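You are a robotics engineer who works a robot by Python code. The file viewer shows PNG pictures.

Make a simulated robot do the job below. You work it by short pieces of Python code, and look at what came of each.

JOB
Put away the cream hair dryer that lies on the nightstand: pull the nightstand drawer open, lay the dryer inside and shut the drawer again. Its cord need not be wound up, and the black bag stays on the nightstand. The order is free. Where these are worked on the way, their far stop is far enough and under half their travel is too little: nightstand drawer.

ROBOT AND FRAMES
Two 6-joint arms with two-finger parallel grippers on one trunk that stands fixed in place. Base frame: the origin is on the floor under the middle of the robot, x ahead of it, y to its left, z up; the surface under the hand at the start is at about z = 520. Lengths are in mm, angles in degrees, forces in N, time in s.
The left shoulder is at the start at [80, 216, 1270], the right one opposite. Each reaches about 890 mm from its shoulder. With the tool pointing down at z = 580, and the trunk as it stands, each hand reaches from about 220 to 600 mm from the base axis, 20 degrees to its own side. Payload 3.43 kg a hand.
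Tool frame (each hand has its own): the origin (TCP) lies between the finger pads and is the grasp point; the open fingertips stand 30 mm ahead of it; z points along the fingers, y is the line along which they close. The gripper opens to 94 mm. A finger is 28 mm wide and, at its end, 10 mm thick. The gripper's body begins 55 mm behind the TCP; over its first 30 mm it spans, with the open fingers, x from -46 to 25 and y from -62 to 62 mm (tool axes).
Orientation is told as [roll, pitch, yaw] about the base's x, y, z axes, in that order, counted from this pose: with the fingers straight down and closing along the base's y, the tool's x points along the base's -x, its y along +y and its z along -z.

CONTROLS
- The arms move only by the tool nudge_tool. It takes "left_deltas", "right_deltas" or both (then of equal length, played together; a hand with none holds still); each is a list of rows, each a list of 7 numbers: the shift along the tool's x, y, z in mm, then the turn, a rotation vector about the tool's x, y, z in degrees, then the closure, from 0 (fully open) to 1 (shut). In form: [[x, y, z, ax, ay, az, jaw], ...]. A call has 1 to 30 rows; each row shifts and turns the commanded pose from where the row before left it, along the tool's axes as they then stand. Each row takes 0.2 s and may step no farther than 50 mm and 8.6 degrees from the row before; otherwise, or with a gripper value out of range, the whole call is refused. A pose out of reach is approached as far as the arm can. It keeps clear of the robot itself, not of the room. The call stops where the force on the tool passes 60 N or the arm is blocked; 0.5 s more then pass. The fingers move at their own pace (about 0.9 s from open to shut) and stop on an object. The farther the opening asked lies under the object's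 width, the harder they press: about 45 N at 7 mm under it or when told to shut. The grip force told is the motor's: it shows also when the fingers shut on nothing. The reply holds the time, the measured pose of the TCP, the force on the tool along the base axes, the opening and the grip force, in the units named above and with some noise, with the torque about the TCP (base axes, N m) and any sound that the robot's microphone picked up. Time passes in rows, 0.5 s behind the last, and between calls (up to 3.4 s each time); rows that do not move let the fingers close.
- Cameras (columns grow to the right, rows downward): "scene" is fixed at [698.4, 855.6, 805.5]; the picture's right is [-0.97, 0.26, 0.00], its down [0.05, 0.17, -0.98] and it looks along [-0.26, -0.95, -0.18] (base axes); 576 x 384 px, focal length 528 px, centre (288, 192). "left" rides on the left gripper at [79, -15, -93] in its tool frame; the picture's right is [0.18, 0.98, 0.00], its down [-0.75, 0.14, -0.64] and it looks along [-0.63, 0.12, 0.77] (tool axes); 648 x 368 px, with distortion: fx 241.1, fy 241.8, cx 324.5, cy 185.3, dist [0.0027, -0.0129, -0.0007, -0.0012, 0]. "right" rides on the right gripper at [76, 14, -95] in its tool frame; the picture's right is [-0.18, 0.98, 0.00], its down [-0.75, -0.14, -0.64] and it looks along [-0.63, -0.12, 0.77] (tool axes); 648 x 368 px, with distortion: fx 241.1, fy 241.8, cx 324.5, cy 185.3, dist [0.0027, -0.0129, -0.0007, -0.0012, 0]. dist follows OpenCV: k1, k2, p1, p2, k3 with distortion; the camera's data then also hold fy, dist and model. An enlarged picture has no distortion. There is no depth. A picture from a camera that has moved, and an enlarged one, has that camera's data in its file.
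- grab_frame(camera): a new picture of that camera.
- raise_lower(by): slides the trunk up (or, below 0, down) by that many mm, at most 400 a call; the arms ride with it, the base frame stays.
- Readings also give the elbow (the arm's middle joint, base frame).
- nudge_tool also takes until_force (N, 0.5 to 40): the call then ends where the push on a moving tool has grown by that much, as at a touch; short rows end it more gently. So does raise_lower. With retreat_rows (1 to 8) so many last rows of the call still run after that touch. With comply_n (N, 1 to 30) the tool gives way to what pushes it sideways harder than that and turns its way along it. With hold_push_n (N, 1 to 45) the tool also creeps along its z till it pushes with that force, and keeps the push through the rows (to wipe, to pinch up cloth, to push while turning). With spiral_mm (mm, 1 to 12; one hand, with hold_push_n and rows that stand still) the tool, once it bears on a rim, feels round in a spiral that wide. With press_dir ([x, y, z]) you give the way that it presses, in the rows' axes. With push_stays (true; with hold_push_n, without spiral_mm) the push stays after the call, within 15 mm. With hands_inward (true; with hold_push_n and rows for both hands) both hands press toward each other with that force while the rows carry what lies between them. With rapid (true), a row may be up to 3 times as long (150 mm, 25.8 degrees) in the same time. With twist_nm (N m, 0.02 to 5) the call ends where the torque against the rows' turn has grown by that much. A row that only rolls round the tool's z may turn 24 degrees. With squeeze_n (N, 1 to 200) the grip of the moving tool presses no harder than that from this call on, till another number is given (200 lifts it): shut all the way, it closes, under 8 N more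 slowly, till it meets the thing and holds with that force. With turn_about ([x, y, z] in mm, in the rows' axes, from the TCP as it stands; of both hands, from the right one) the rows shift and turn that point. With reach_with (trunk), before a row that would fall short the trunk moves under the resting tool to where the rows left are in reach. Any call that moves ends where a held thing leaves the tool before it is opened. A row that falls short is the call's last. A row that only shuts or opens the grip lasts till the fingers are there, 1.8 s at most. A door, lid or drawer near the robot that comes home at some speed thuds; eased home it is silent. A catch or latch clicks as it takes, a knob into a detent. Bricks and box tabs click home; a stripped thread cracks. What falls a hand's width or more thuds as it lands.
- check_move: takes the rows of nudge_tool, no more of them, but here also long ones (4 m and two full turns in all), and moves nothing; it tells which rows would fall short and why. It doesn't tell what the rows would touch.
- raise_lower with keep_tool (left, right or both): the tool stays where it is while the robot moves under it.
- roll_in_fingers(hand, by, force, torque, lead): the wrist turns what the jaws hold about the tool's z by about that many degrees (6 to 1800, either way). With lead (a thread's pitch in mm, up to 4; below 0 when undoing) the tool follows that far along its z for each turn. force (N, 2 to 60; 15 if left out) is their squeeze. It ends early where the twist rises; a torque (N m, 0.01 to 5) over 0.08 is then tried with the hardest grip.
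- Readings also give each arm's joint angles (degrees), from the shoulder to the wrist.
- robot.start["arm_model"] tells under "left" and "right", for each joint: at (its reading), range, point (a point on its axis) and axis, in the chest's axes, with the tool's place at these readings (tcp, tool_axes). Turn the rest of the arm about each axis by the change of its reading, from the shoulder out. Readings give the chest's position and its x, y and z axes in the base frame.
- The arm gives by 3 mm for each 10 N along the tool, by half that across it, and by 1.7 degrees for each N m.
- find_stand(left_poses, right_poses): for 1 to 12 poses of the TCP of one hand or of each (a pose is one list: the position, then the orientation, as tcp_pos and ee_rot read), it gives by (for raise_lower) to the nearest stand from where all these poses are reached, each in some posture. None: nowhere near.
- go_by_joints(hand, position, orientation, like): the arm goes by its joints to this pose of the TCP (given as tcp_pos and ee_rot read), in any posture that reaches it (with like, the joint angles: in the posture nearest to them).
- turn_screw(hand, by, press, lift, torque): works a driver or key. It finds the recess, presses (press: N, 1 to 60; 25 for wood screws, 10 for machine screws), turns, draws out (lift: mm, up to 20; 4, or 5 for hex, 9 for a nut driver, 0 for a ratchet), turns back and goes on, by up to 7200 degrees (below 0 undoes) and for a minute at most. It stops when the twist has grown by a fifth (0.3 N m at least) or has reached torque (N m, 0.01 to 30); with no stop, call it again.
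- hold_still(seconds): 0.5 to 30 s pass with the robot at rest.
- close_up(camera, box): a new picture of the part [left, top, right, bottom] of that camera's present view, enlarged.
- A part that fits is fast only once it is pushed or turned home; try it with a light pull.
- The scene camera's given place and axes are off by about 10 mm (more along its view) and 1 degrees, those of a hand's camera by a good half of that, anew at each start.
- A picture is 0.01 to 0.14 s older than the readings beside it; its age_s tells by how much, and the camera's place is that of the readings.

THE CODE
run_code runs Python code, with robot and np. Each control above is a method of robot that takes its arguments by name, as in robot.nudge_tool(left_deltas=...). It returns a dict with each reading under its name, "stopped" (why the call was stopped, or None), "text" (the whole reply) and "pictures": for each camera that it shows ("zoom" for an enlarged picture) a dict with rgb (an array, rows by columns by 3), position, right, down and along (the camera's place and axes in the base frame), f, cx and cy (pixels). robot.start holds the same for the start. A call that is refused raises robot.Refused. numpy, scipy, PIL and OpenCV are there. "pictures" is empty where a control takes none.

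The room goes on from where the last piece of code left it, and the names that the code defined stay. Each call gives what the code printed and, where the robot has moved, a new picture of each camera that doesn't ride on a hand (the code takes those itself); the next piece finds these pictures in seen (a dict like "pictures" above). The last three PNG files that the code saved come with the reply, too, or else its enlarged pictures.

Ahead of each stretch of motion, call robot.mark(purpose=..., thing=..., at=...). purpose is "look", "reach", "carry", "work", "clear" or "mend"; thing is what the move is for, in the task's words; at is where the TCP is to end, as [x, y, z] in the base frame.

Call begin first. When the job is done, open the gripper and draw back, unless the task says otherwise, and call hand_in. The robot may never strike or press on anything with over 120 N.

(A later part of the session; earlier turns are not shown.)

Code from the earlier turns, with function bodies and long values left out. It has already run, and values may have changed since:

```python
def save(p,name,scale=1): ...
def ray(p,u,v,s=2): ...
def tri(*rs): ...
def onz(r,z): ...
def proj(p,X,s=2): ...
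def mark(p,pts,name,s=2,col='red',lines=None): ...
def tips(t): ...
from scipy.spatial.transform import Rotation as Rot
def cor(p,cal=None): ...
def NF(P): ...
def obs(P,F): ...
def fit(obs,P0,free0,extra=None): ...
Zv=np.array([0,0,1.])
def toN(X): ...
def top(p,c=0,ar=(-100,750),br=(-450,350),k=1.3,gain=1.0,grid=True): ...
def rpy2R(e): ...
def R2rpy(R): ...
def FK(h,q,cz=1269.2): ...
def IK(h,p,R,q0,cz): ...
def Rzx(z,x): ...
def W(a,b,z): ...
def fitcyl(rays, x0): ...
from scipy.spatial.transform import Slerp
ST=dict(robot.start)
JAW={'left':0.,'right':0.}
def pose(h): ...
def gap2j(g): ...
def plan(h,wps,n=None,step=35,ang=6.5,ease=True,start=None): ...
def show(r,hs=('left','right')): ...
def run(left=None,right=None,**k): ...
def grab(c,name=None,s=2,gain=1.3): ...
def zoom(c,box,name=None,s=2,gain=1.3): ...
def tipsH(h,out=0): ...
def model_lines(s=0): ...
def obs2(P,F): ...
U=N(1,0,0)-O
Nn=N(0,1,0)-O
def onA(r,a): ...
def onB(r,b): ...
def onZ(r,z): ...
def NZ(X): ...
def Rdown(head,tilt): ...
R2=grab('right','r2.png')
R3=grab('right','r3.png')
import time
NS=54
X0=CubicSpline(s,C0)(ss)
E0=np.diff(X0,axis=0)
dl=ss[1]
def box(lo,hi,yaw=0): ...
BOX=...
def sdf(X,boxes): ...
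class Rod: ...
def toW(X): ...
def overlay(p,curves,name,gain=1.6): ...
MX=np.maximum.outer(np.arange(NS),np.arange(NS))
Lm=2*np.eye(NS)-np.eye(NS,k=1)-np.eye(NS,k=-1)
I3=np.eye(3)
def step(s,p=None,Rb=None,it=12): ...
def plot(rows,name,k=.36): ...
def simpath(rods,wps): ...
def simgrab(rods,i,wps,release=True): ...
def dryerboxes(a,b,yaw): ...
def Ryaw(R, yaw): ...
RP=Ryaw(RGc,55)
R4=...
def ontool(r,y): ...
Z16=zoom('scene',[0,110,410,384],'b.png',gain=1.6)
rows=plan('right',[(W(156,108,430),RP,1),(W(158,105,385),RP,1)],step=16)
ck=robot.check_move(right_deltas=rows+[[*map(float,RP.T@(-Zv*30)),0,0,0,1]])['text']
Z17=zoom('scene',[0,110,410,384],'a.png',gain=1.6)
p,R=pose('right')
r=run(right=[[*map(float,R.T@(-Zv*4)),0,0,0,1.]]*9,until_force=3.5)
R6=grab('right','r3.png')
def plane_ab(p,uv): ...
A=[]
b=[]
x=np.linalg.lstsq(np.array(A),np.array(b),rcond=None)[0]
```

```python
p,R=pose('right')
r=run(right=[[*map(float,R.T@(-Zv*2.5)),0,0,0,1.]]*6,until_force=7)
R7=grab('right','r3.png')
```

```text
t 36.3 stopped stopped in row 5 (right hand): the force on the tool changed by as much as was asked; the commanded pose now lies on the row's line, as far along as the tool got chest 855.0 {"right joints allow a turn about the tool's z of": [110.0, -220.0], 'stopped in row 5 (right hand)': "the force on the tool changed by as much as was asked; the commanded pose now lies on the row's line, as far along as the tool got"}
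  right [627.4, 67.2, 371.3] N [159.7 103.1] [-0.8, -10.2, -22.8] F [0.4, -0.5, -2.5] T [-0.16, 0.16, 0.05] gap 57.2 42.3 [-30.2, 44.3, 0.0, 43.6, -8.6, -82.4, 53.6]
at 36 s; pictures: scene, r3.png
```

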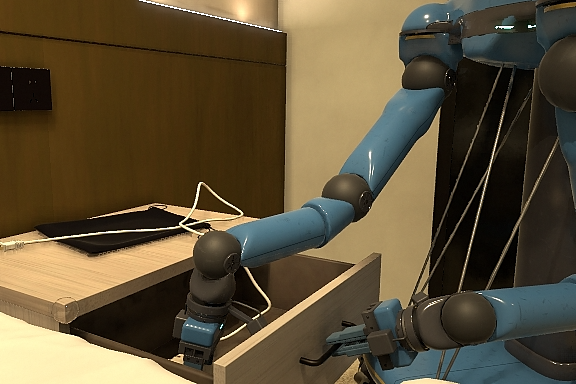

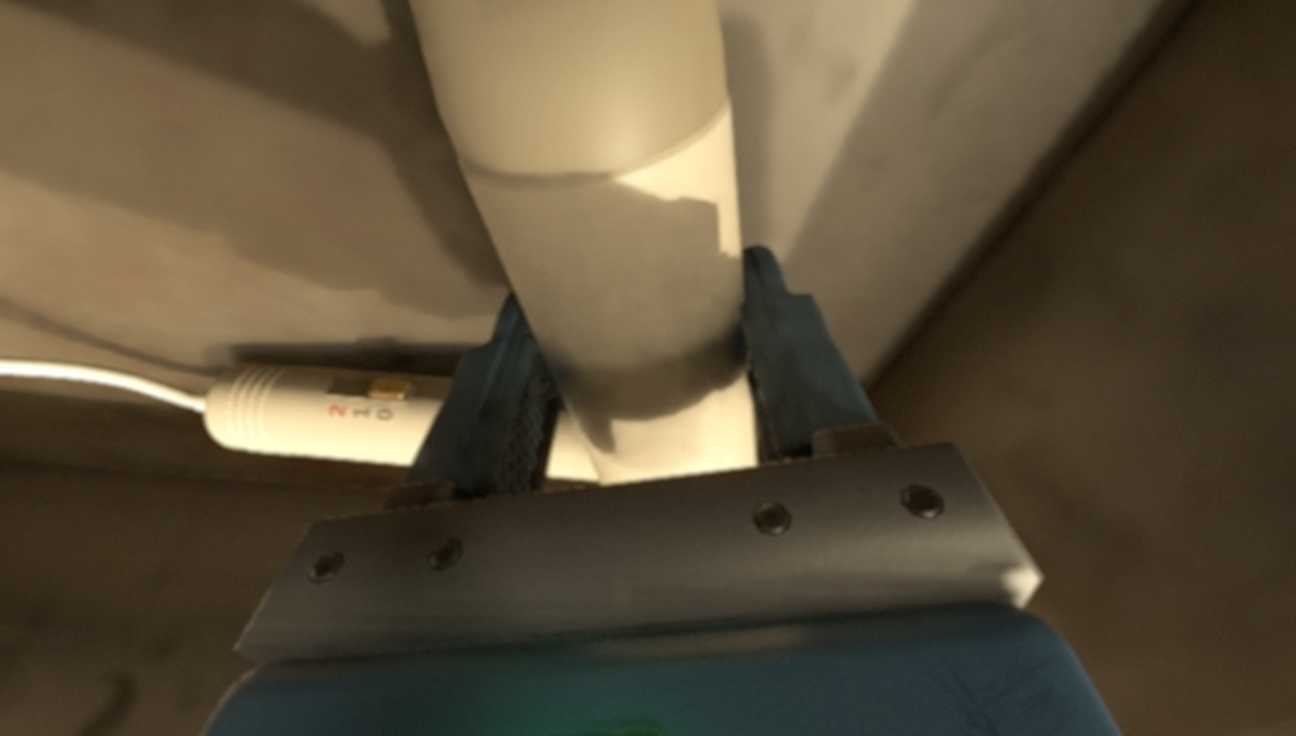

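```python
RC=Rdown(38,12);preC=W(325,-232,605)
print(IK('right',preC,RC,ST['right_joint angles'],855),IK('right',W(316,-238,555),RC,ST['right_joint angles'],855))
p,R=pose('right');JAW['right']=gap2j(76)
rows1=plan('right',[(W(163,103,450),RP,gap2j(76)),(W(175,90,565),Ryaw(RP,-5),gap2j(60)),(W(230,-30,605),Rdown(52,12),gap2j(40)),(preC,RC,gap2j(34))],step=32)
JAW['right']=1.
ck=robot.check_move(right_deltas=rows1)['text'];print(len(rows1),ck)
if ck.startswith('every'):
    robot.mark(purpose='clear',thing='cream hair dryer',at=[float(x) for x in p])
    run(right=[[0,0,0,0,0,0,gap2j(76)]])
    R8=grab('right','r8.png')
    robot.mark(purpose='reach',thing="hair dryer's cord",at=[float(x) for x in preC])
    run(right=rows1)
    R9=grab('right','r9.png');Z19=zoom('scene',[0,110,410,384],'a.png',gain=1.6)
```

```text
(array([   6.9,   58.8,    0. ,   57.3,    3. , -104.4,  -13. ]), np.float64(5.191258717195812e-13)) (array([  6.6,  58. ,   0. ,  49.6,   2.8, -95.9, -13.1]), np.float64(9.787528854781693e-12))
19 right hand would fall short: row 9, 10 (row 9: joint 5 at its end (1 is at the shoulder); short by 33.0 mm and 2.0 degrees; another posture of the arm reaches the last pose; with reach_with the robot looks for a place from which the rows are in reach)
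at 36 s; pictures: scene
```

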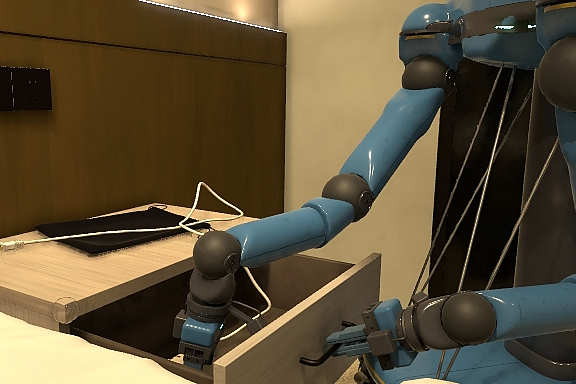

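```python
JAW['right']=gap2j(76)
rows1=plan('right',[(W(163,103,450),RP,gap2j(76)),(W(165,80,555),Rdown(52,16),gap2j(60)),(W(210,-40,595),Rdown(42,20),gap2j(40)),(preC,RC,gap2j(34))],step=32)
JAW['right']=1.
ck=robot.check_move(right_deltas=rows1)['text'];print(len(rows1),ck)
if ck.startswith('every'):
    robot.mark(purpose='clear',thing='cream hair dryer',at=[float(x) for x in p])
    run(right=[[0,0,0,0,0,0,gap2j(76)]])
    R8=grab('right','r8.png')
    robot.mark(purpose='reach',thing="hair dryer's cord",at=[float(x) for x in preC])
    run(right=rows1)
    R9=grab('right','r9.png');Z19=zoom('scene',[0,110,410,384],'a.png',gain=1.6)
```

```text
19 every row is in reach
t 37.0 stopped None chest 855.1 {'left_mean force': [-0.22, -0.66, 1.61], 'right_mean force': [-0.04, -0.51, -0.72], "right joints allow a turn about the tool's z of": [110.0, -220.0]}
  right [628.5, 68.4, 369.8] N [158.1 103.2] [-0.2, -10.1, -22.8] F [-0.4, 0.1, -0.1] T [0.02, 0.0, -0.01] gap 75.8 0.1 [-30.2, 44.3, 0.0, 43.5, -8.3, -82.0, 53.6]
t 41.3 stopped None chest 855.1 {"right joints allow a turn about the tool's z of": [180.0, -150.0]}
  right [750.5, -289.7, 599.6] N [ 325.5 -236.1] [0.7, -12.5, 7.0] F [1.0, -0.9, -0.1] T [0.0, 0.01, -0.01] gap 34.2 0.0 [7.4, 58.8, 0.0, 56.4, 4.0, -103.3, -13.3]
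at 41 s; pictures: scene, r8.png, r9.png, a.png
```

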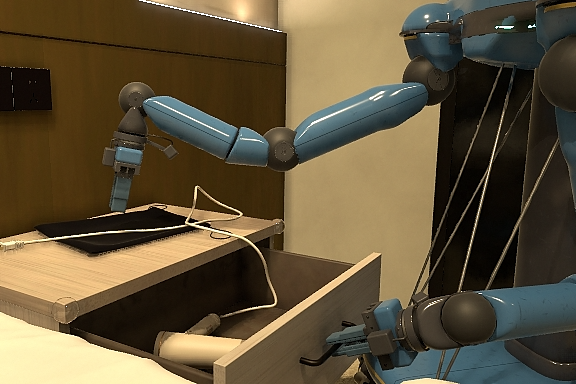

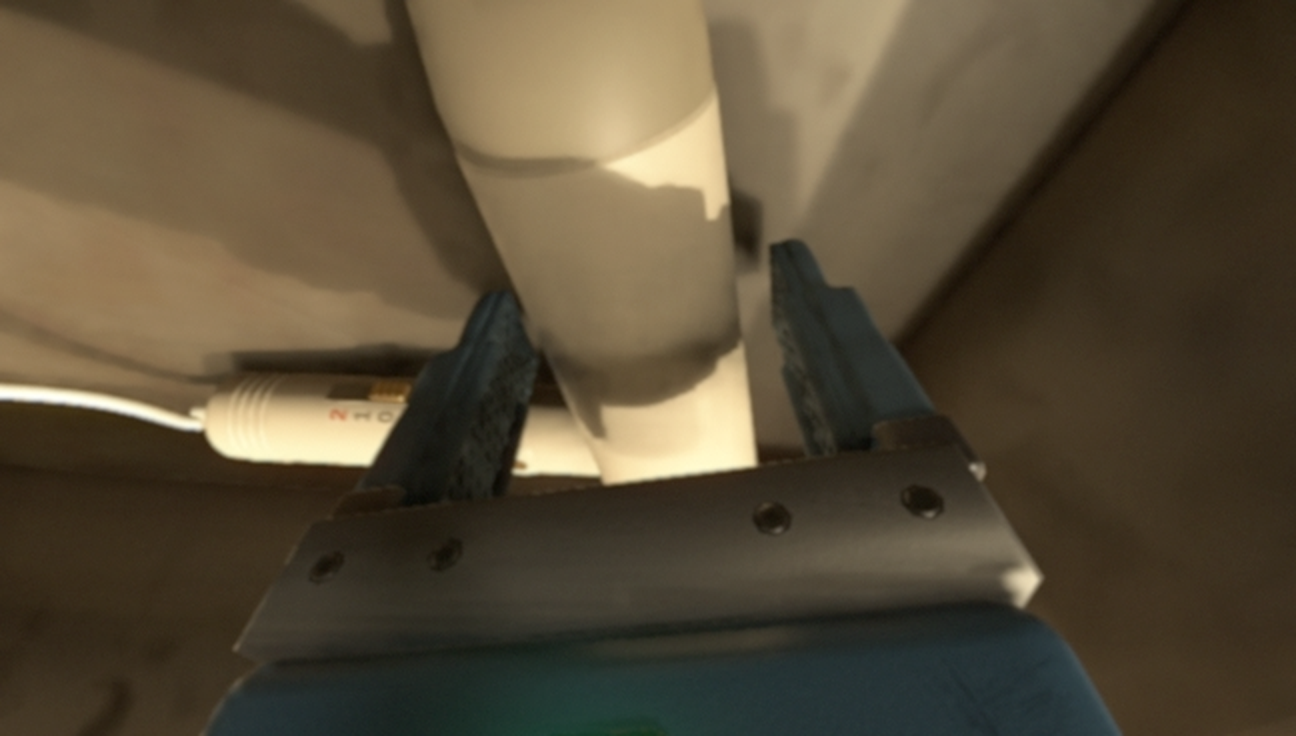

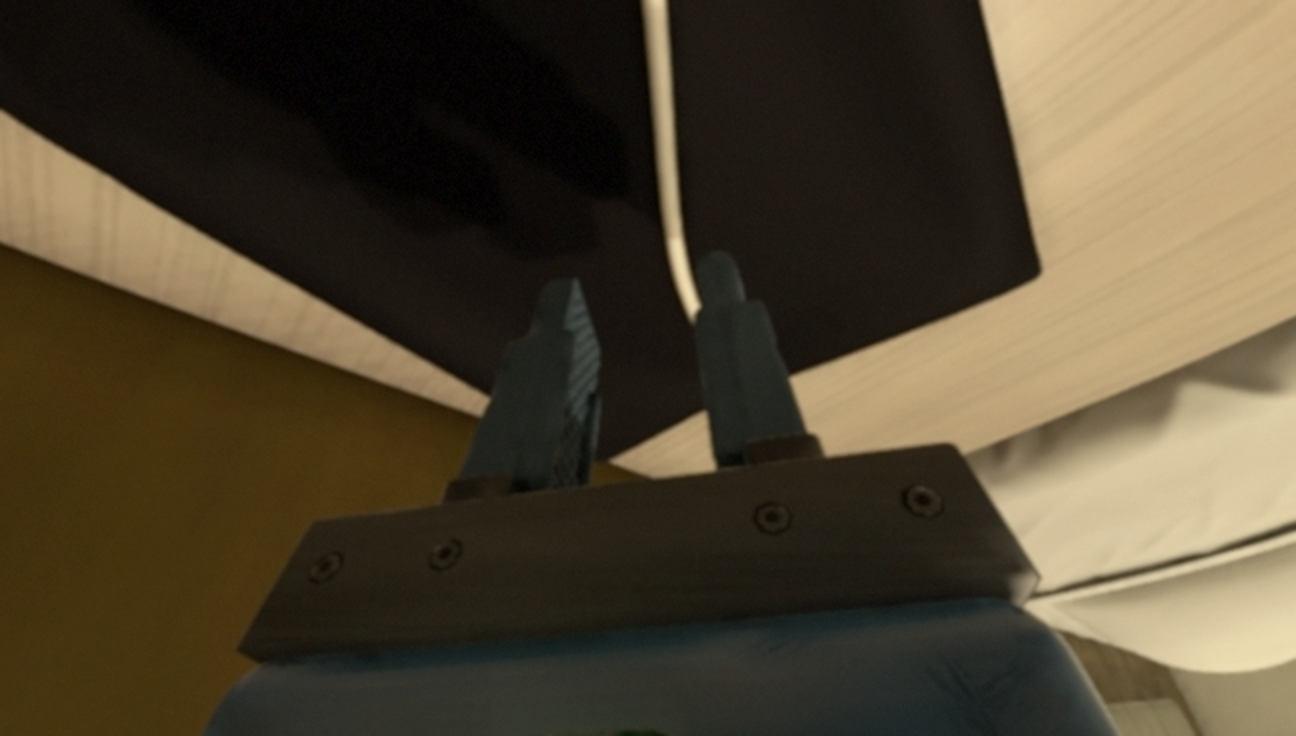

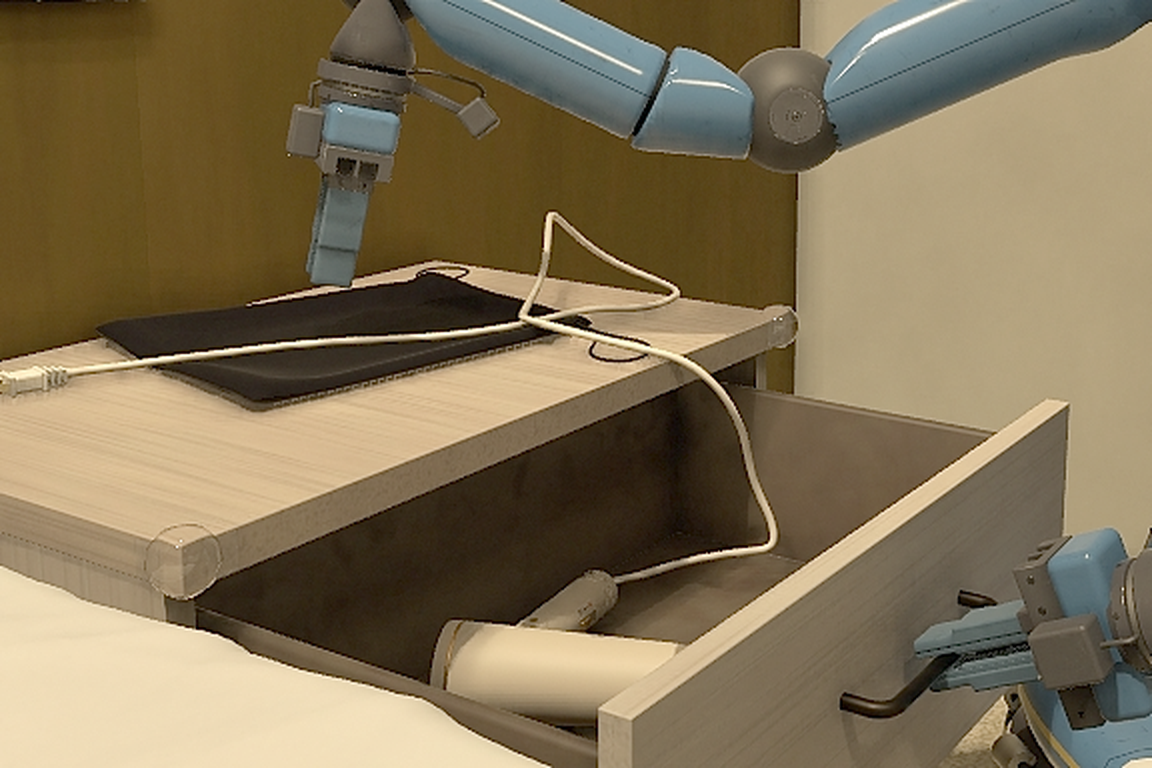

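```python
Z20=zoom('scene',[60,200,180,280])
im=Z20['rgb'].astype(float).sum(2)
def curve_tri(pa,uva,pb,curve_b,zr=(515,560)):
    o,d=ray(cor(pa),*uva);ts=np.linspace((zr[0]-o[2])/d[2],(zr[1]-o[2])/d[2],600);X=o+ts[:,None]*d;uv=proj(cor(pb),X)
    D=np.linalg.norm(uv[:,None]-curve_b[None],axis=2).min(1);i=D.argmin();return X[i],D[i]
cb=[]
pred=proj(cor(Z20),toW(X0[40:51]),1)
for u in range(60,520):
    v0=int(np.interp(u,pred[::-1,0],pred[::-1,1]));col=im[v0-18:v0+18,u];k=np.where(col>200)[0]
    if len(k): cb.append([u*2+.5,(v0-18+k.mean())*2+.5])
cb=np.array(cb)
CT=[curve_tri(R9,uv,Z20,cb) for uv in ((654,5),(662,100),(669,180),(675,245),(690,303))]
for X,e in CT: print(NZ(X),round(e,1))
# free joint at the handle
import inspect
def step2(s,p=None,Rb=None,it=12):
    if getattr(s,'free',False):
        Rod._step(s,p,s.R[0],it);s.Rb=Rb or s.Rb
    else: Rod._step(s,p,Rb,it)
Rod._step=step;Rod.step=step2
cands=[]
for Lg,mu,fr in ((140,1.,True),(165,1.,True),(165,1.,False),(190,1.,True)):
    rd=Rod(Lg,mu);rd.free=fr;rd.move(X0[0],settle=5);rd.move(X0[0]+[0,15,90],Rot.identity(),settle=5);rd.Rb=Rot.identity();cands.append(rd)
cur,row=simpath(cands,[(240,30,645,25),(160,135,625,52),(150,135,462,55),(158,104,362,55)])
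overlay(Z19,row[-1],'a.png');plot([row],'b.png')
```

```text
[ 358.5 -187.   526.2] 0.4
[ 340.6 -203.3  525.8] 0.9
[ 321.2 -220.9  525.8] 0.4
[ 300.6 -239.3  525.5] 0.3
[ 273.6 -257.6  525.1] 0.7
at 41 s; pictures: a.png, b.png
```

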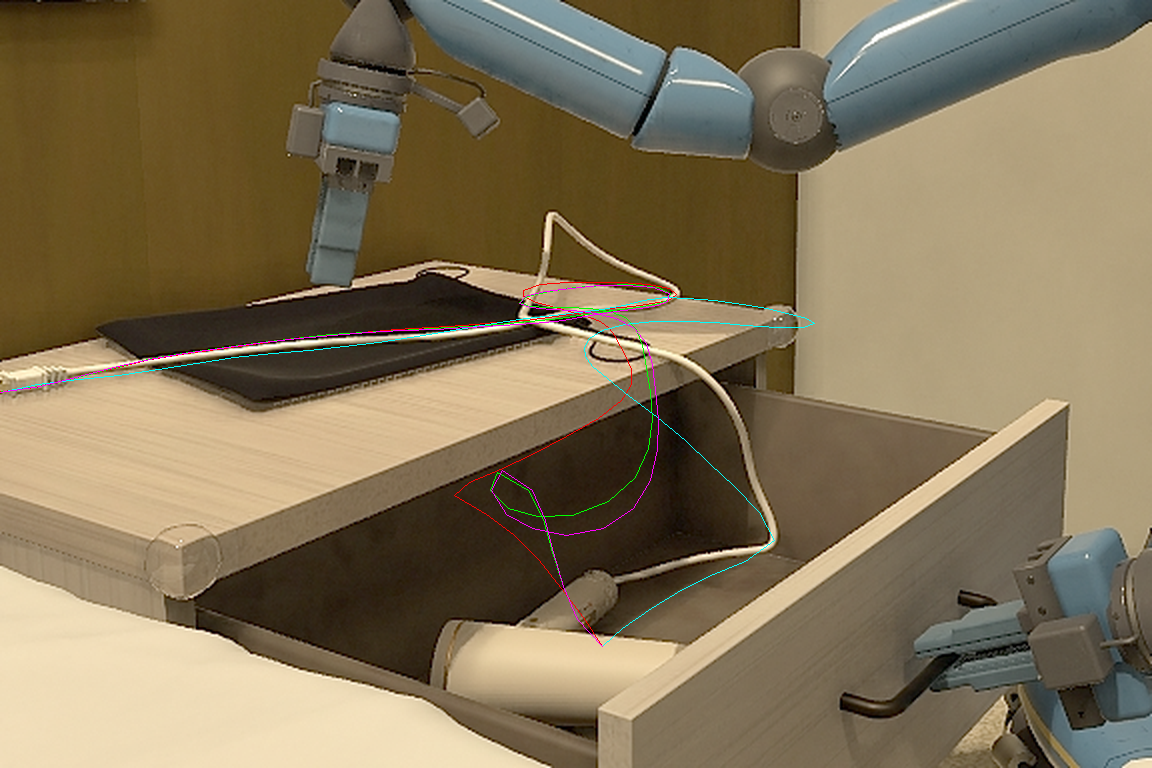

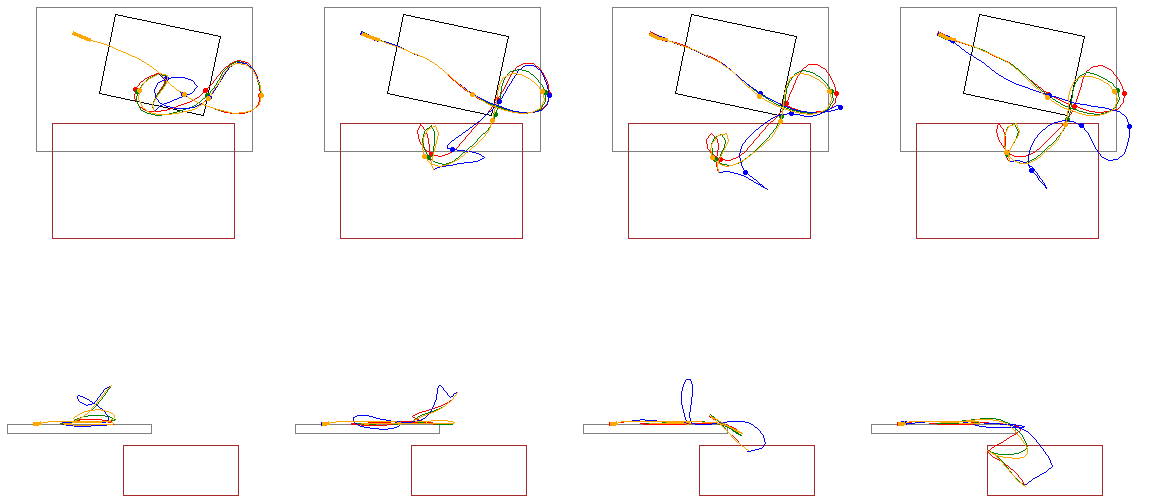

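```python
Z21=zoom('scene',[130,280,286,384],'a.png',gain=1.8)
c=cor(Z19)
print('rear top now',onZ(ray(c,460,621),386),'before',onZ(ray(cor(Z17),412,673),398),'at 462',onZ(ray(cor(Z16),425,561),477))
print('handle end',onZ(ray(c,618,582),345),onZ(ray(c,618,582),365))
S1=zoom('scene',[130,280,286,384]);print(np.abs(S1['rgb'].astype(float)-Z21['rgb']).mean())
```

```text
rear top now [222.5 -24.9 386. ] before [136.4  17.4 398. ] at 462 [125.6  41.2 477. ]
handle end [401.4 -31.2 345. ] [364.8  -3.7 365. ]
0.9547224633487654
at 41 s; pictures: a.png
```

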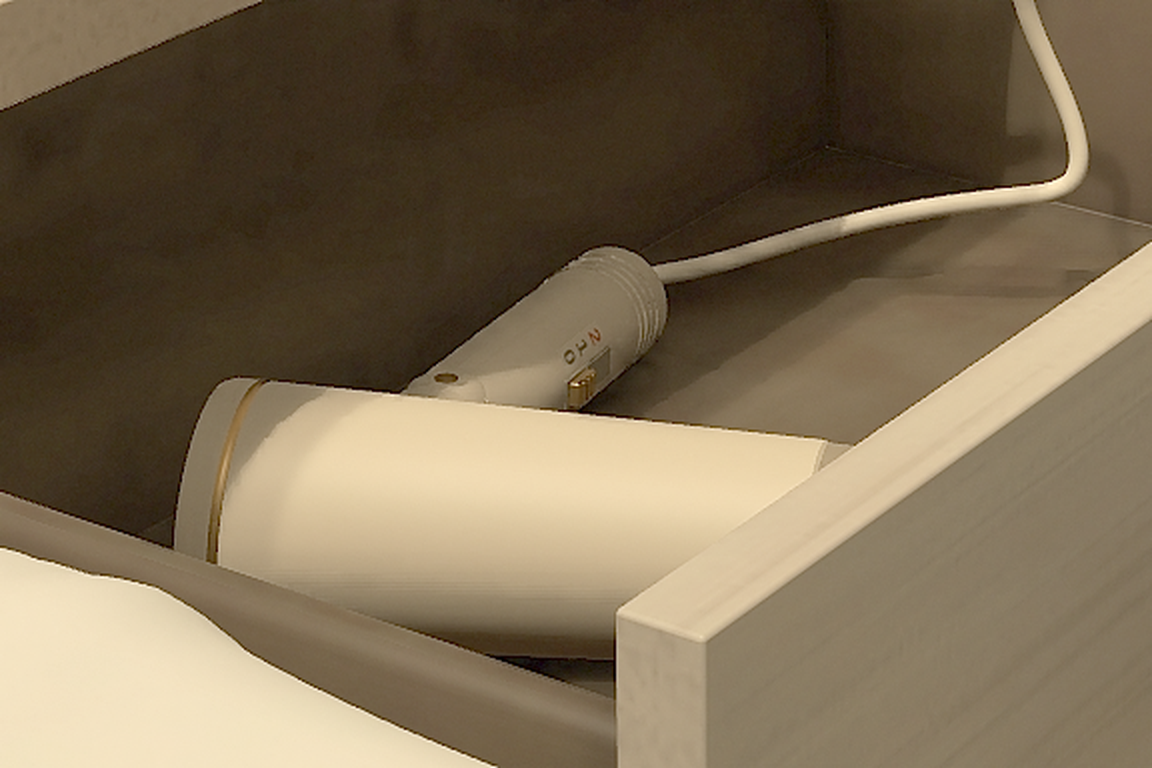

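```python
c=cor(Z19)
obsC={6:onZ(ray(c,773,540),365),13:onB(ray(c,690,363),10),19:onZ(ray(c,523,316),535),25:onA(ray(c,553,213),545),31:np.array([620,-131,524.]),36:X0[36],40:X0[40],45:X0[45],53:X0[53]}
print(obsC)
cands=[]
for Lg,mu in ((140,1.),(160,.8),(185,.8)):
    rd=Rod(Lg,mu);rd.move(X0[0],settle=5);rd.move(X0[0]+[0,15,90],settle=5);cands.append(rd)
cur,row=simpath(cands,[(240,30,645,25),(160,135,625,52),(150,135,520,55)])
for rd in cur:
    Xs=rd.X();p0=rd.p.copy()
    for u in list(np.linspace(0,1,50))+[1]*10:
        rd.pin=[(i-1,Xs[i]+(t-Xs[i])*u) for i,t in obsC.items()];q=p0+(np.array([401,-31,346])-p0)*[u,u**3,u];rd.step(q)
    rd.pinX=rd.X();rd.pin=[(i-1,obsC[i]) for i in (19,)]
    for _ in range(20): rd.step()
    rd.pin=None;rd.boxes=BOX+dryerboxes(255,50,55)
overlay(Z19,[rd.X() for rd in cur],'a.png')
rowsP=[]
for wps in ([(None,None,720,0),(240,110,740,-10),(240,110,430,-10)],[(None,None,720,0),(240,140,740,-35),(260,160,430,-35)]):
    r2,row2=simgrab(cur,45,wps);rowsP.append(row2)
plot(rowsP,'b.png')
```

```text
{6: array([493.4,  51.4, 365. ]), 13: array([437.6,  10. , 515.8]), 19: array([ 423.3, -139.1,  535. ]), 25: array([ 545. , -207.4,  593.9]), 31: array([ 620., -131.,  524.]), 36: array([ 501.8, -115. ,  530.9]), 40: array([ 410.3, -156.9,  531. ]), 45: array([ 314.4, -239.2,  528.2]), 53: array([ 128. , -315.3,  525.5])}
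at 41 s; pictures: a.png, b.png
```

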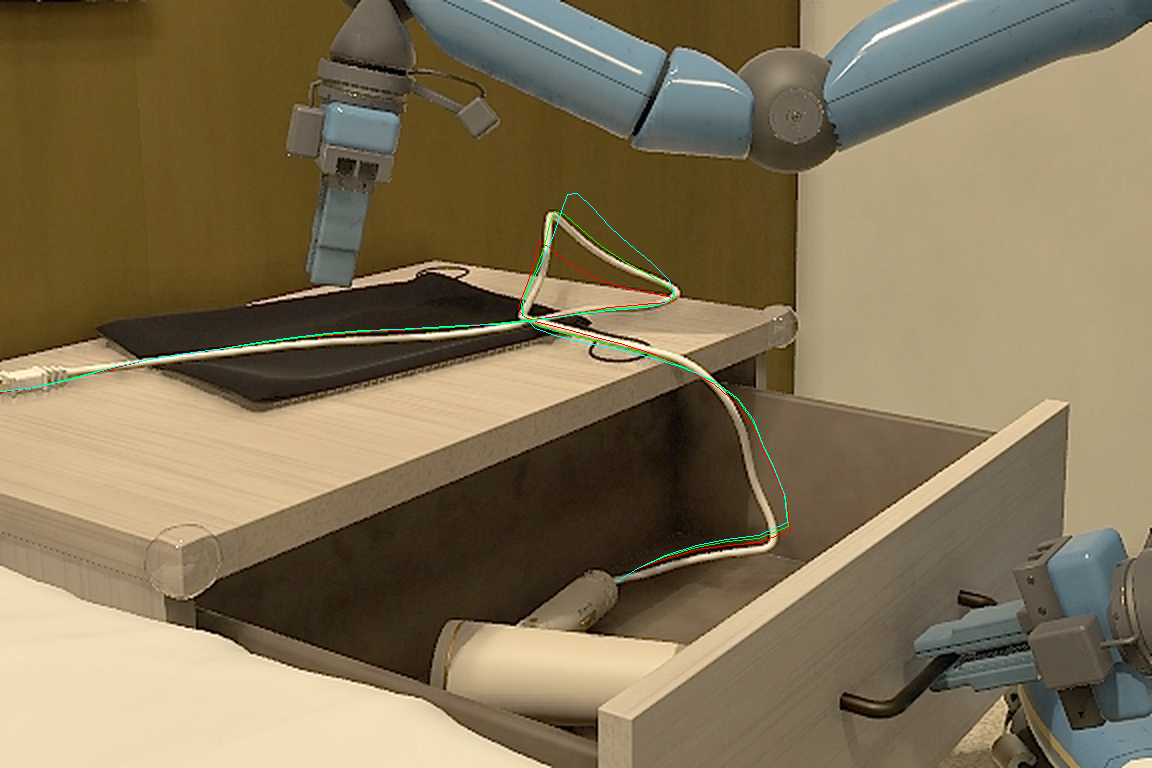

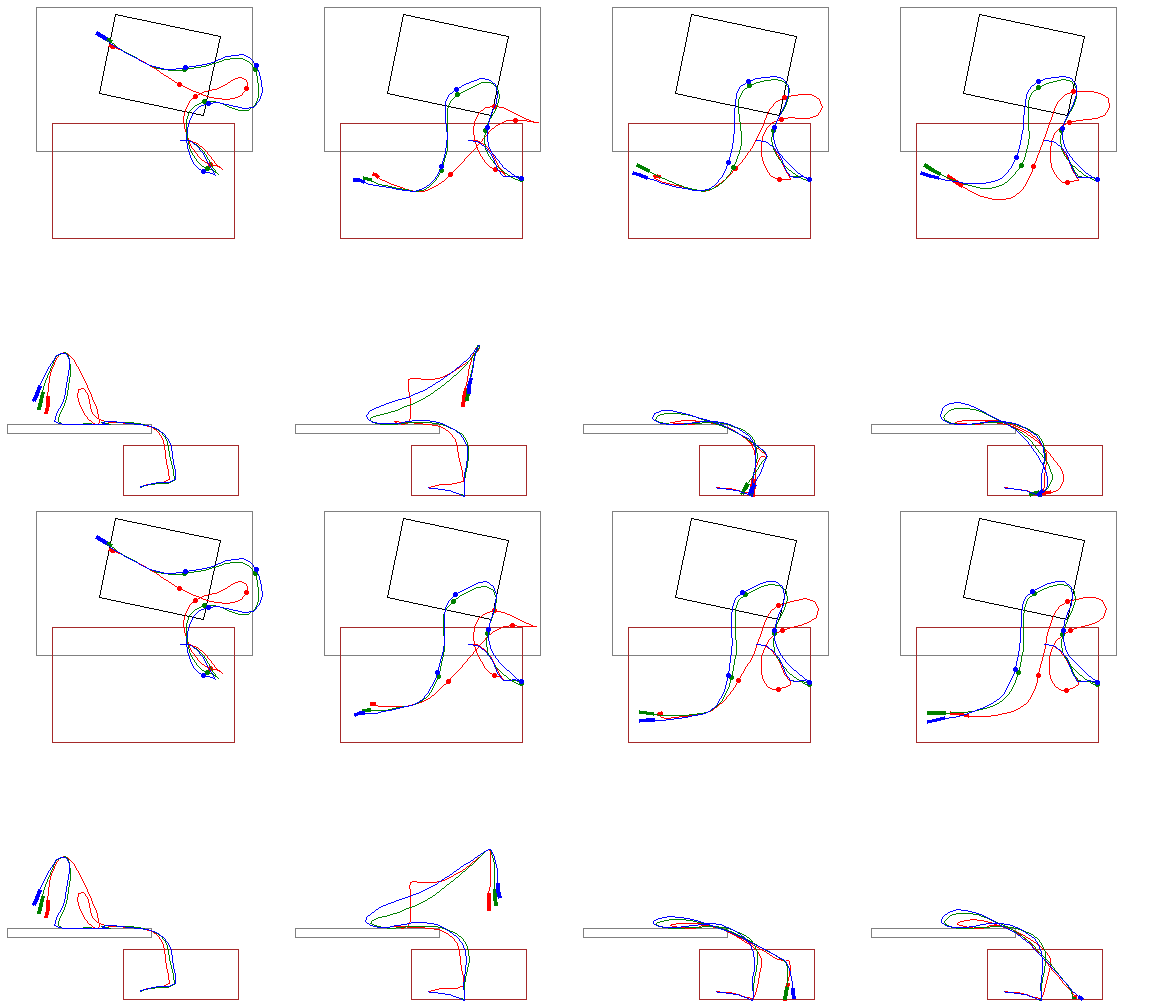

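```python
IU,JU=np.triu_indices(NS,4)
def step(s,p=None,Rb=None,it=10):
    Xp=s.X()[1:]
    if p is not None:s.p=np.array(p,float)
    if Rb is not None:s.Rb=Rb
    kc=5.;Xl=Xp
    for k in range(it):
        E=s.R.apply(E0);X=s.p+np.cumsum(E,0)
        Sk=np.zeros((NS,3,3));Sk[:,0,1]=E[:,2];Sk[:,0,2]=-E[:,1];Sk[:,1,2]=E[:,0];Sk=Sk-Sk.transpose(0,2,1)
        g=np.zeros((NS,3));g[:,2]=s.w;Hx=I3*.25*s.w[:,None,None];g+=.25*s.w[:,None]*(X-Xl)
        for d,n in sdf(Xl,s.boxes):
            i=np.where(d<3)[0]
            if not len(i): continue
            n=n[i];d=d[i];nn=n[:,:,None]*n[:,None,:];T=I3-nn
            fn=kc*.5*np.logaddexp(0,-d/.5);kk=kc*np.maximum(1/(1+np.exp(d/.5)),.3)
            g[i]+=(-fn+kk*((X[i]-Xl[i])*n).sum(1))[:,None]*n;Hx[i]+=kk[:,None,None]*nn
            f=np.minimum(fn,s.w[i]*3+10)*s.mu/np.maximum(np.linalg.norm(np.einsum('iab,ib->ia',T,Xl[i]-Xp[i]),axis=1),.1 if k else 1.)
            g[i]+=f[:,None]*np.einsum('iab,ib->ia',T,X[i]-Xp[i]);Hx[i]+=f[:,None,None]*T
        M=X-E/2;near=np.where(np.linalg.norm(M[IU]-M[JU],axis=1)<dl+10)[0]
        for i,j in zip(IU[near],JU[near]):
            a0,b0=X[i]-E[i],X[j]-E[j];t=.5
            for _ in range(4):
                u=min(1,max(0,(a0+t*E[i]-b0)@E[j]/(E[j]@E[j])));t=min(1,max(0,(b0+u*E[j]-a0)@E[i]/(E[i]@E[i])))
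            v=a0+t*E[i]-b0-u*E[j];D=np.linalg.norm(v)
            if D<9:
                n=v/max(D,1e-6);f=3*(9-D)*n;nn=6*np.outer(n,n)
                for q,w_,sg in ((i,t,1),(i-1,1-t,1),(j,u,-1),(j-1,1-u,-1)):
                    if q>=0: g[q]-=sg*w_*f;Hx[q]+=w_*nn
        if s.pin:
            for i,t in s.pin: g[i]+=30*(X[i]-t);Hx[i]+=30*I3
        Gs=np.cumsum(g[::-1],0)[::-1];Hs=np.cumsum(Hx[::-1],0)[::-1];gr=np.einsum('jab,ja->jb',Sk,Gs)
        Hh=(Sk.transpose(0,2,1)[:,None]@Hs[MX]@Sk[None]).transpose(0,2,1,3).reshape(3*NS,3*NS)
        prev=Rot.concatenate([s.Rb,s.R[:-1]]);th=(s.R*prev.inv()).as_rotvec()*s.k
        gr+=th;gr[:-1]-=th[1:];dg=np.minimum(np.linalg.norm(Gs,axis=1),100)*dl
        if getattr(s,'rpin',None): i,Rt=s.rpin;gr[i]+=10*s.k*(s.R[i]*Rt.inv()).as_rotvec();dg[i]+=10*s.k
        Hh+=np.kron(Lm*s.k+np.diag(dg),I3)
        dq=-np.linalg.solve(Hh,gr.ravel()).reshape(-1,3);m=np.abs(dq).max()
        if m>.2:dq*=.2/m
        s.R=Rot.from_rotvec(dq)*s.R;Xl=s.X()[1:]
Rod.step=step
MN=np.array([U,Nn,Zv])
def simhand(rods,i,wps,R0_,release=True):
    rods=[r_.copy() for r_ in rods];row=[];st=[]
    for rd in rods: X=rd.X();st.append([X[i],rd.R[i],Rot.identity()])
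    for a,b,z,head,tilt in wps:
        Rb=Rot.from_matrix(MN@Rdown(head,tilt)@R0_.T@MN.T)
        for rd,t in zip(rods,st):
            p=np.array([a,b,z],float);n=int(max(np.linalg.norm(p-t[0])/6,np.degrees((Rb*t[2].inv()).magnitude())/2))+1;sl=Slerp([0,1],Rot.concatenate([t[2],Rb]))
            for u in list(np.arange(1,n+1)/n)+[1]*3:
                rd.pin=[(i-1,t[0]+(p-t[0])*u)];rd.rpin=(i,sl(u)*t[1]);rd.step()
            t[0]=p;t[2]=Rb
        row.append([rd.X() for rd in rods])
    if release:
        for rd in rods:
            rd.pin=None;rd.rpin=None
            for _ in range(30): rd.step()
        row.append([rd.X() for rd in rods])
    return rods,row
t0=time.time();rowsP=[]
for wps in ([(280,-240,760,38,15),(250,130,1000,50,40),(250,130,700,45,20),(250,130,420,38,12)],[(280,-240,760,38,15),(150,220,900,50,30),(200,130,700,45,20),(230,130,420,38,12)]):
    r2,row2=simhand(cur,45,wps,RC);rowsP.append(row2);print([round(X[:,2].max()) for X in row2[-1]])
plot(rowsP,'b.png');print(time.time()-t0)
```

```text
[433, 447, 446]
[504, 462, 535]
21.84066939353943
at 41 s; pictures: b.png
```

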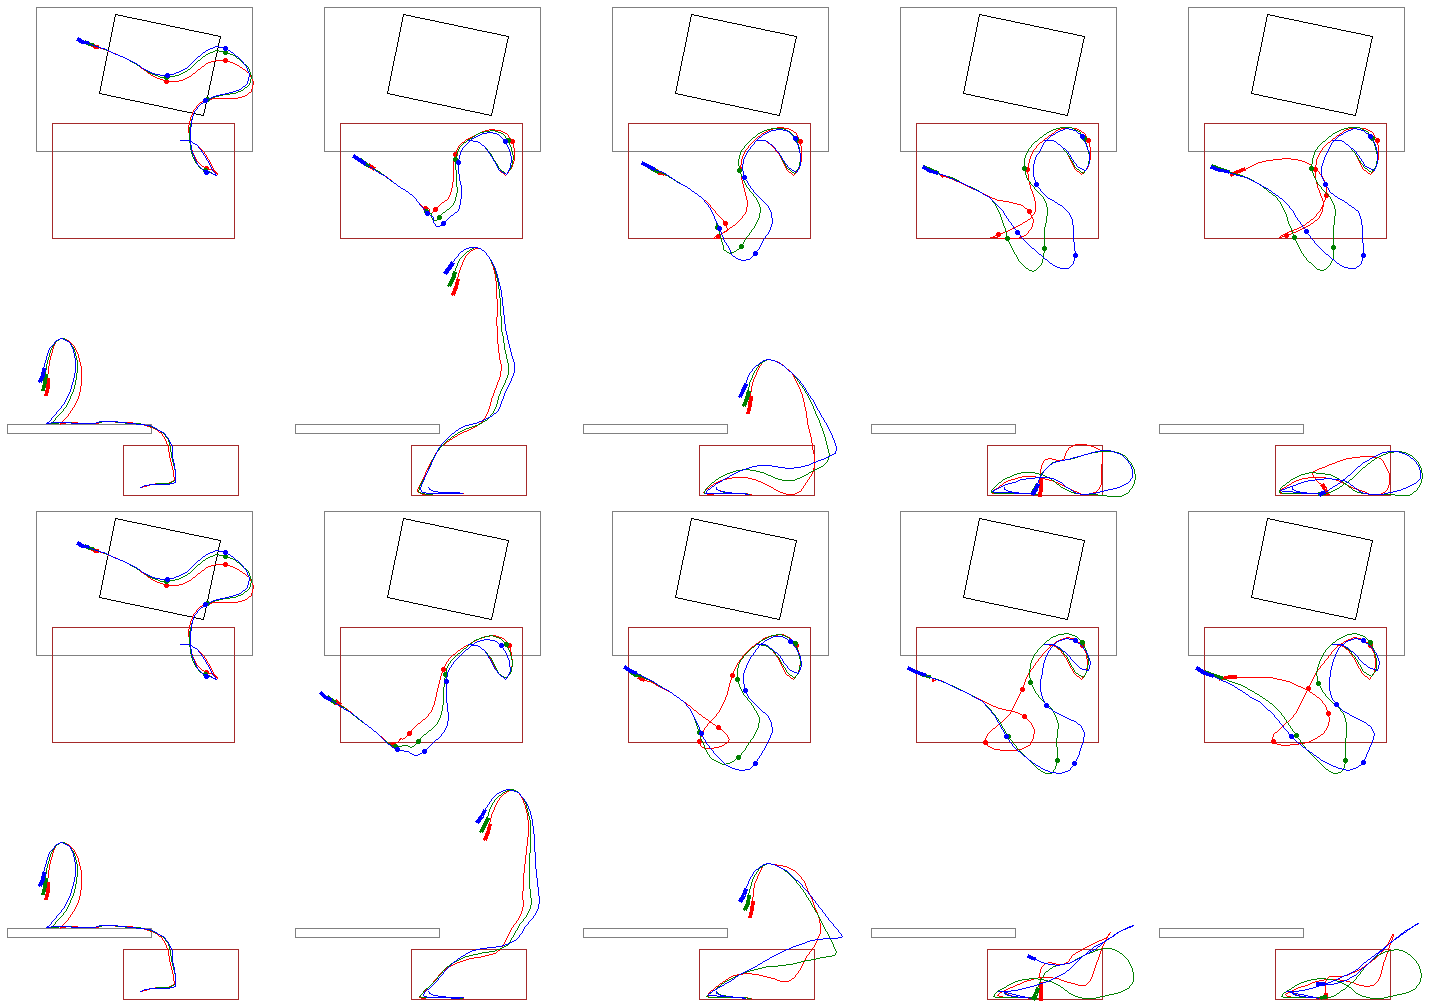

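```python
BOX[7]=box([23,234,315],[572,265,492]);BOX[5]=box([18,-90,300],[48,250,462]);BOX[6]=box([552,-90,300],[582,250,462])
for rd in cur: rd.boxes=BOX+dryerboxes(255,50,55)
t0=time.time();rowsP=[]
for wps in ([(280,-240,760,38,15),(170,200,880,15,35),(210,100,700,0,20),(250,100,420,0,12)],[(280,-240,760,38,15),(190,200,900,0,35),(230,110,700,-20,20),(250,110,420,-20,12)]):
    r2,row2=simhand(cur,45,wps,RC);rowsP.append(row2);print([round(X[:,2].max()) for X in row2[-1]])
plot(rowsP,'b.png');print(time.time()-t0)
for cz in (1080,1110,1140):
    print(cz,'L',IK('left',*pose('left'),ST['left_joint angles'],cz))
    for a,b,z,hd,tl_ in ((170,200,880,15,35),(170,200,930,15,45),(210,100,700,0,20),(250,100,420,0,12),(250,100,420,0,25)):
        R=Rdown(hd,tl_);print('  ',z,IK('right',W(a,b,z)-R[:,2]*27,R,ST['right_joint angles'],cz))
```

```text
[527, 463, 462]
[388, 386, 466]
22.035439491271973
1080 L (array([  8.1, -14.9,   0. ,  68.5,  89.2, -46.7, -27.6]), np.float64(1.1673570007264274e-12))
   880 (array([ -37.9,   38.3,    0. ,  110.1,   -4.9, -113.6,    4.4]), np.float64(4.786236604844927e-13))
   930 (array([ -38.4,   38.7,    0. ,  116.7,   -6.3, -110.7,    3.7]), np.float64(1.3991856305096997e-13))
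   700 (array([ -22.4,   28.8,    0. ,   93.3,    7.8, -103.4,  -19.6]), np.float64(3.764757617073484e-13))
   420 (array([-22. ,  26.2,   0. ,  47.6,   5.3, -62.8, -25.1]), np.float64(7.282282421020222e-13))
   420 (array([-19.5,  17.4,   0. ,  58.1,  13.2, -53.4, -31.4]), np.float64(2.218516656840712e-13))
1110 L (array([  8.1, -10.5,   0. ,  57.1,  95.8, -47. , -37.1]), np.float64(2.1979863307348185e-13))
   880 (array([ -37.9,   34.7,    0. ,  109.7,   -4.7, -109.6,    4.8]), np.float64(2.5594984205059004e-13))
   930 (array([ -38.4,   34.6,    0. ,  116.7,   -6.1, -106.6,    4.2]), np.float64(2.5108386037502156e-13))
   700 (array([-22.4,  26.9,   0. ,  90.6,   7.7, -98.9, -20.3]), np.float64(1.7539294252774834e-12))
   420 (array([-22. ,  30.8,   0. ,  33.5,   5.8, -53.4, -26.1]), np.float64(8.92126827333602e-13))
   420 (array([-19.5,  20.5,   0. ,  47.4,  14.7, -46.1, -33.8]), np.float64(1.8061779577863044e-11))
1140 L (array([  8.1,  -4.1,   0. ,  41.8, 103.8, -48.5, -49. ]), np.float64(5.975724244223061e-13))
   880 (array([ -37.9,   31.3,    0. ,  108.9,   -4.6, -105.4,    5.2]), np.float64(3.477600161920195e-13))
   930 (array([ -38.4,   30.8,    0. ,  116.3,   -6. , -102.3,    4.6]), np.float64(3.8269099080230693e-13))
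   700 (array([-22.4,  25.4,   0. ,  87.5,   7.6, -94.3, -20.9]), np.float64(7.641659140253313e-12))
   420 (array([-22. ,  38.5,   0. ,  12.5,   7.2, -39.1, -28.1]), np.float64(8.393784714986989))
   420 (array([-19.5,  26.4,   0. ,  31.2,  18.1, -36.1, -38.3]), np.float64(7.539464892170928e-14))
at 41 s; pictures: b.png
```

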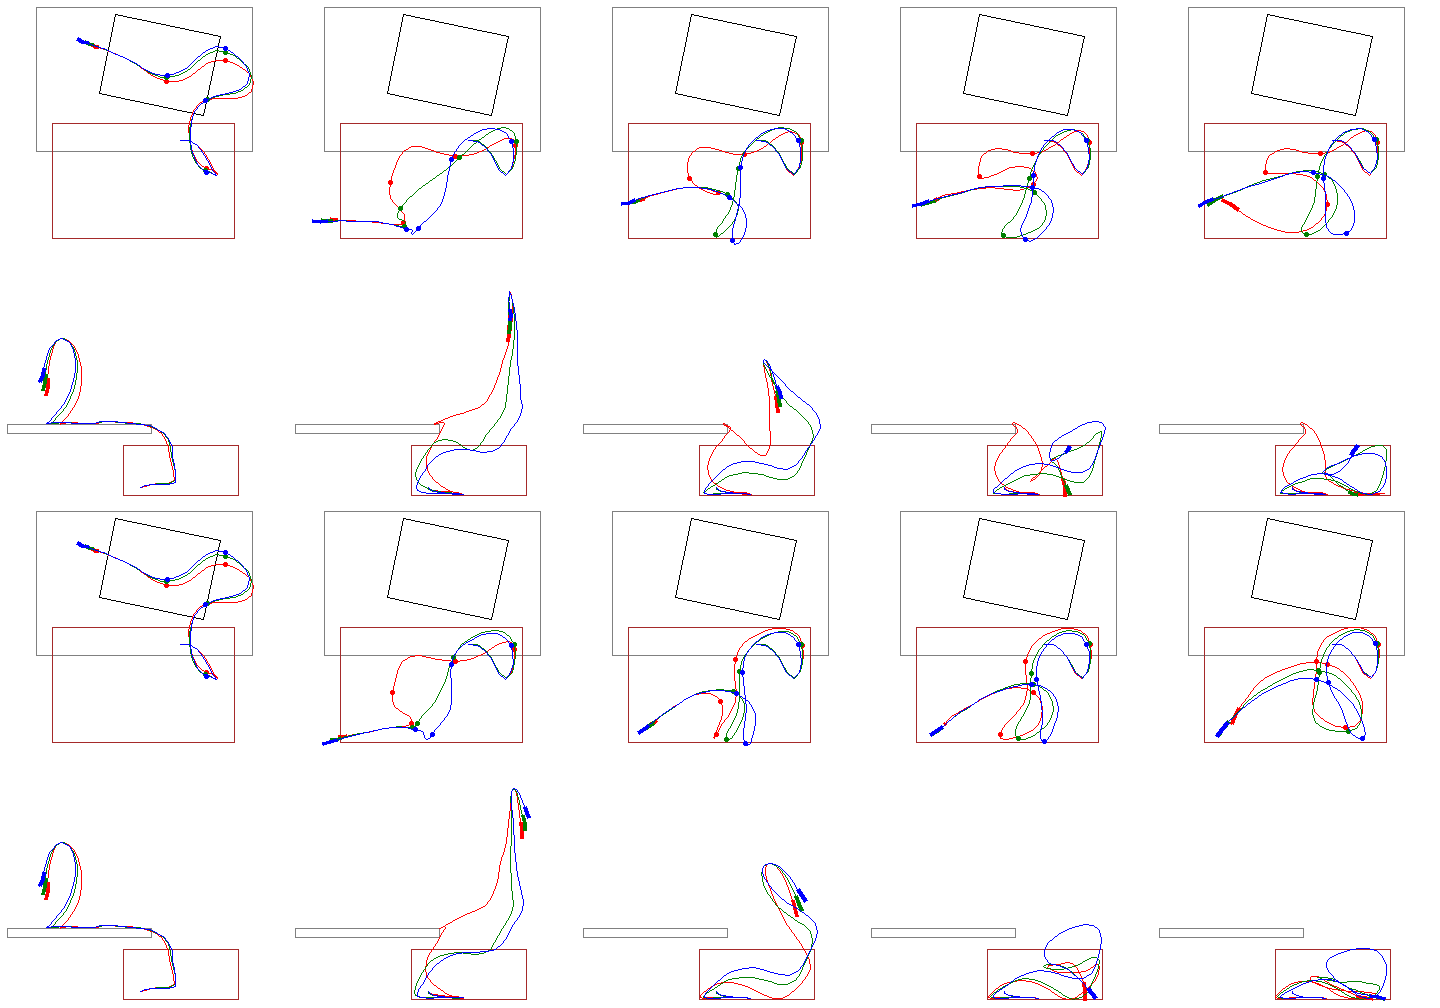

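```python
RC=Rdown(42,4);cp=W(312,-229,525.7);GC=cp-RC[:,2]*30
print(IK('right',GC-Zv*6,RC,ST['right_joint angles'],855))
rows=plan('right',[(GC+Zv*18,RC,gap2j(26)),(GC+Zv*7,RC,gap2j(26))],step=12,ang=4)
ck=robot.check_move(right_deltas=rows+[[0,0,15,0,0,0,.7]])['text'];print(ck)
if ck.startswith('every'):
    robot.mark(purpose='reach',thing="hair dryer's cord",at=[float(x) for x in GC-Zv*2])
    run(right=rows)
    R=pose('right')[1]
    run(right=[[*map(float,R.T@(-Zv*2)),0,0,0,gap2j(26)]]*7,until_force=4)
    R10=zoom('right',[240,90,420,200],'r9.png');Z22=zoom('scene',[80,205,170,265],'a.png',gain=1.8)
```

```text
(array([  5.2,  64.4,   0. ,  36.2,   0.6, -96.7,  -8.2]), np.float64(2.443297323274829e-13))
every row is in reach
t 42.8 stopped None chest 855.0 {"right joints allow a turn about the tool's z of": [180.0, -160.0]}
  right [751.1, -274.4, 563.3] N [ 314.3 -225.7] [-0.2, -3.9, 3.3] F [-0.1, -0.1, 0.0] T [0.0, 0.01, 0.0] gap 26.9 0.1 [5.1, 64.2, 0.0, 39.1, 0.5, -99.4, -8.3]
t 44.8 stopped stopped in row 7 (right hand): the force on the tool changed by as much as was asked; the commanded pose now lies on the row's line, as far along as the tool got chest 855.0 {"right joints allow a turn about the tool's z of": [180.0, -160.0], 'stopped in row 7 (right hand)': "the force on the tool changed by as much as was asked; the commanded pose now lies on the row's line, as far along as the tool got"}
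  right [752.4, -273.7, 552.6] N [ 312.9 -226.1] [-0.2, -3.9, 3.3] F [-0.4, 0.1, 1.8] T [0.01, 0.0, -0.01] gap 22.9 0.0 [5.0, 64.0, 0.0, 37.6, 0.5, -97.7, -8.3]
at 45 s; pictures: scene, r9.png, a.png
```

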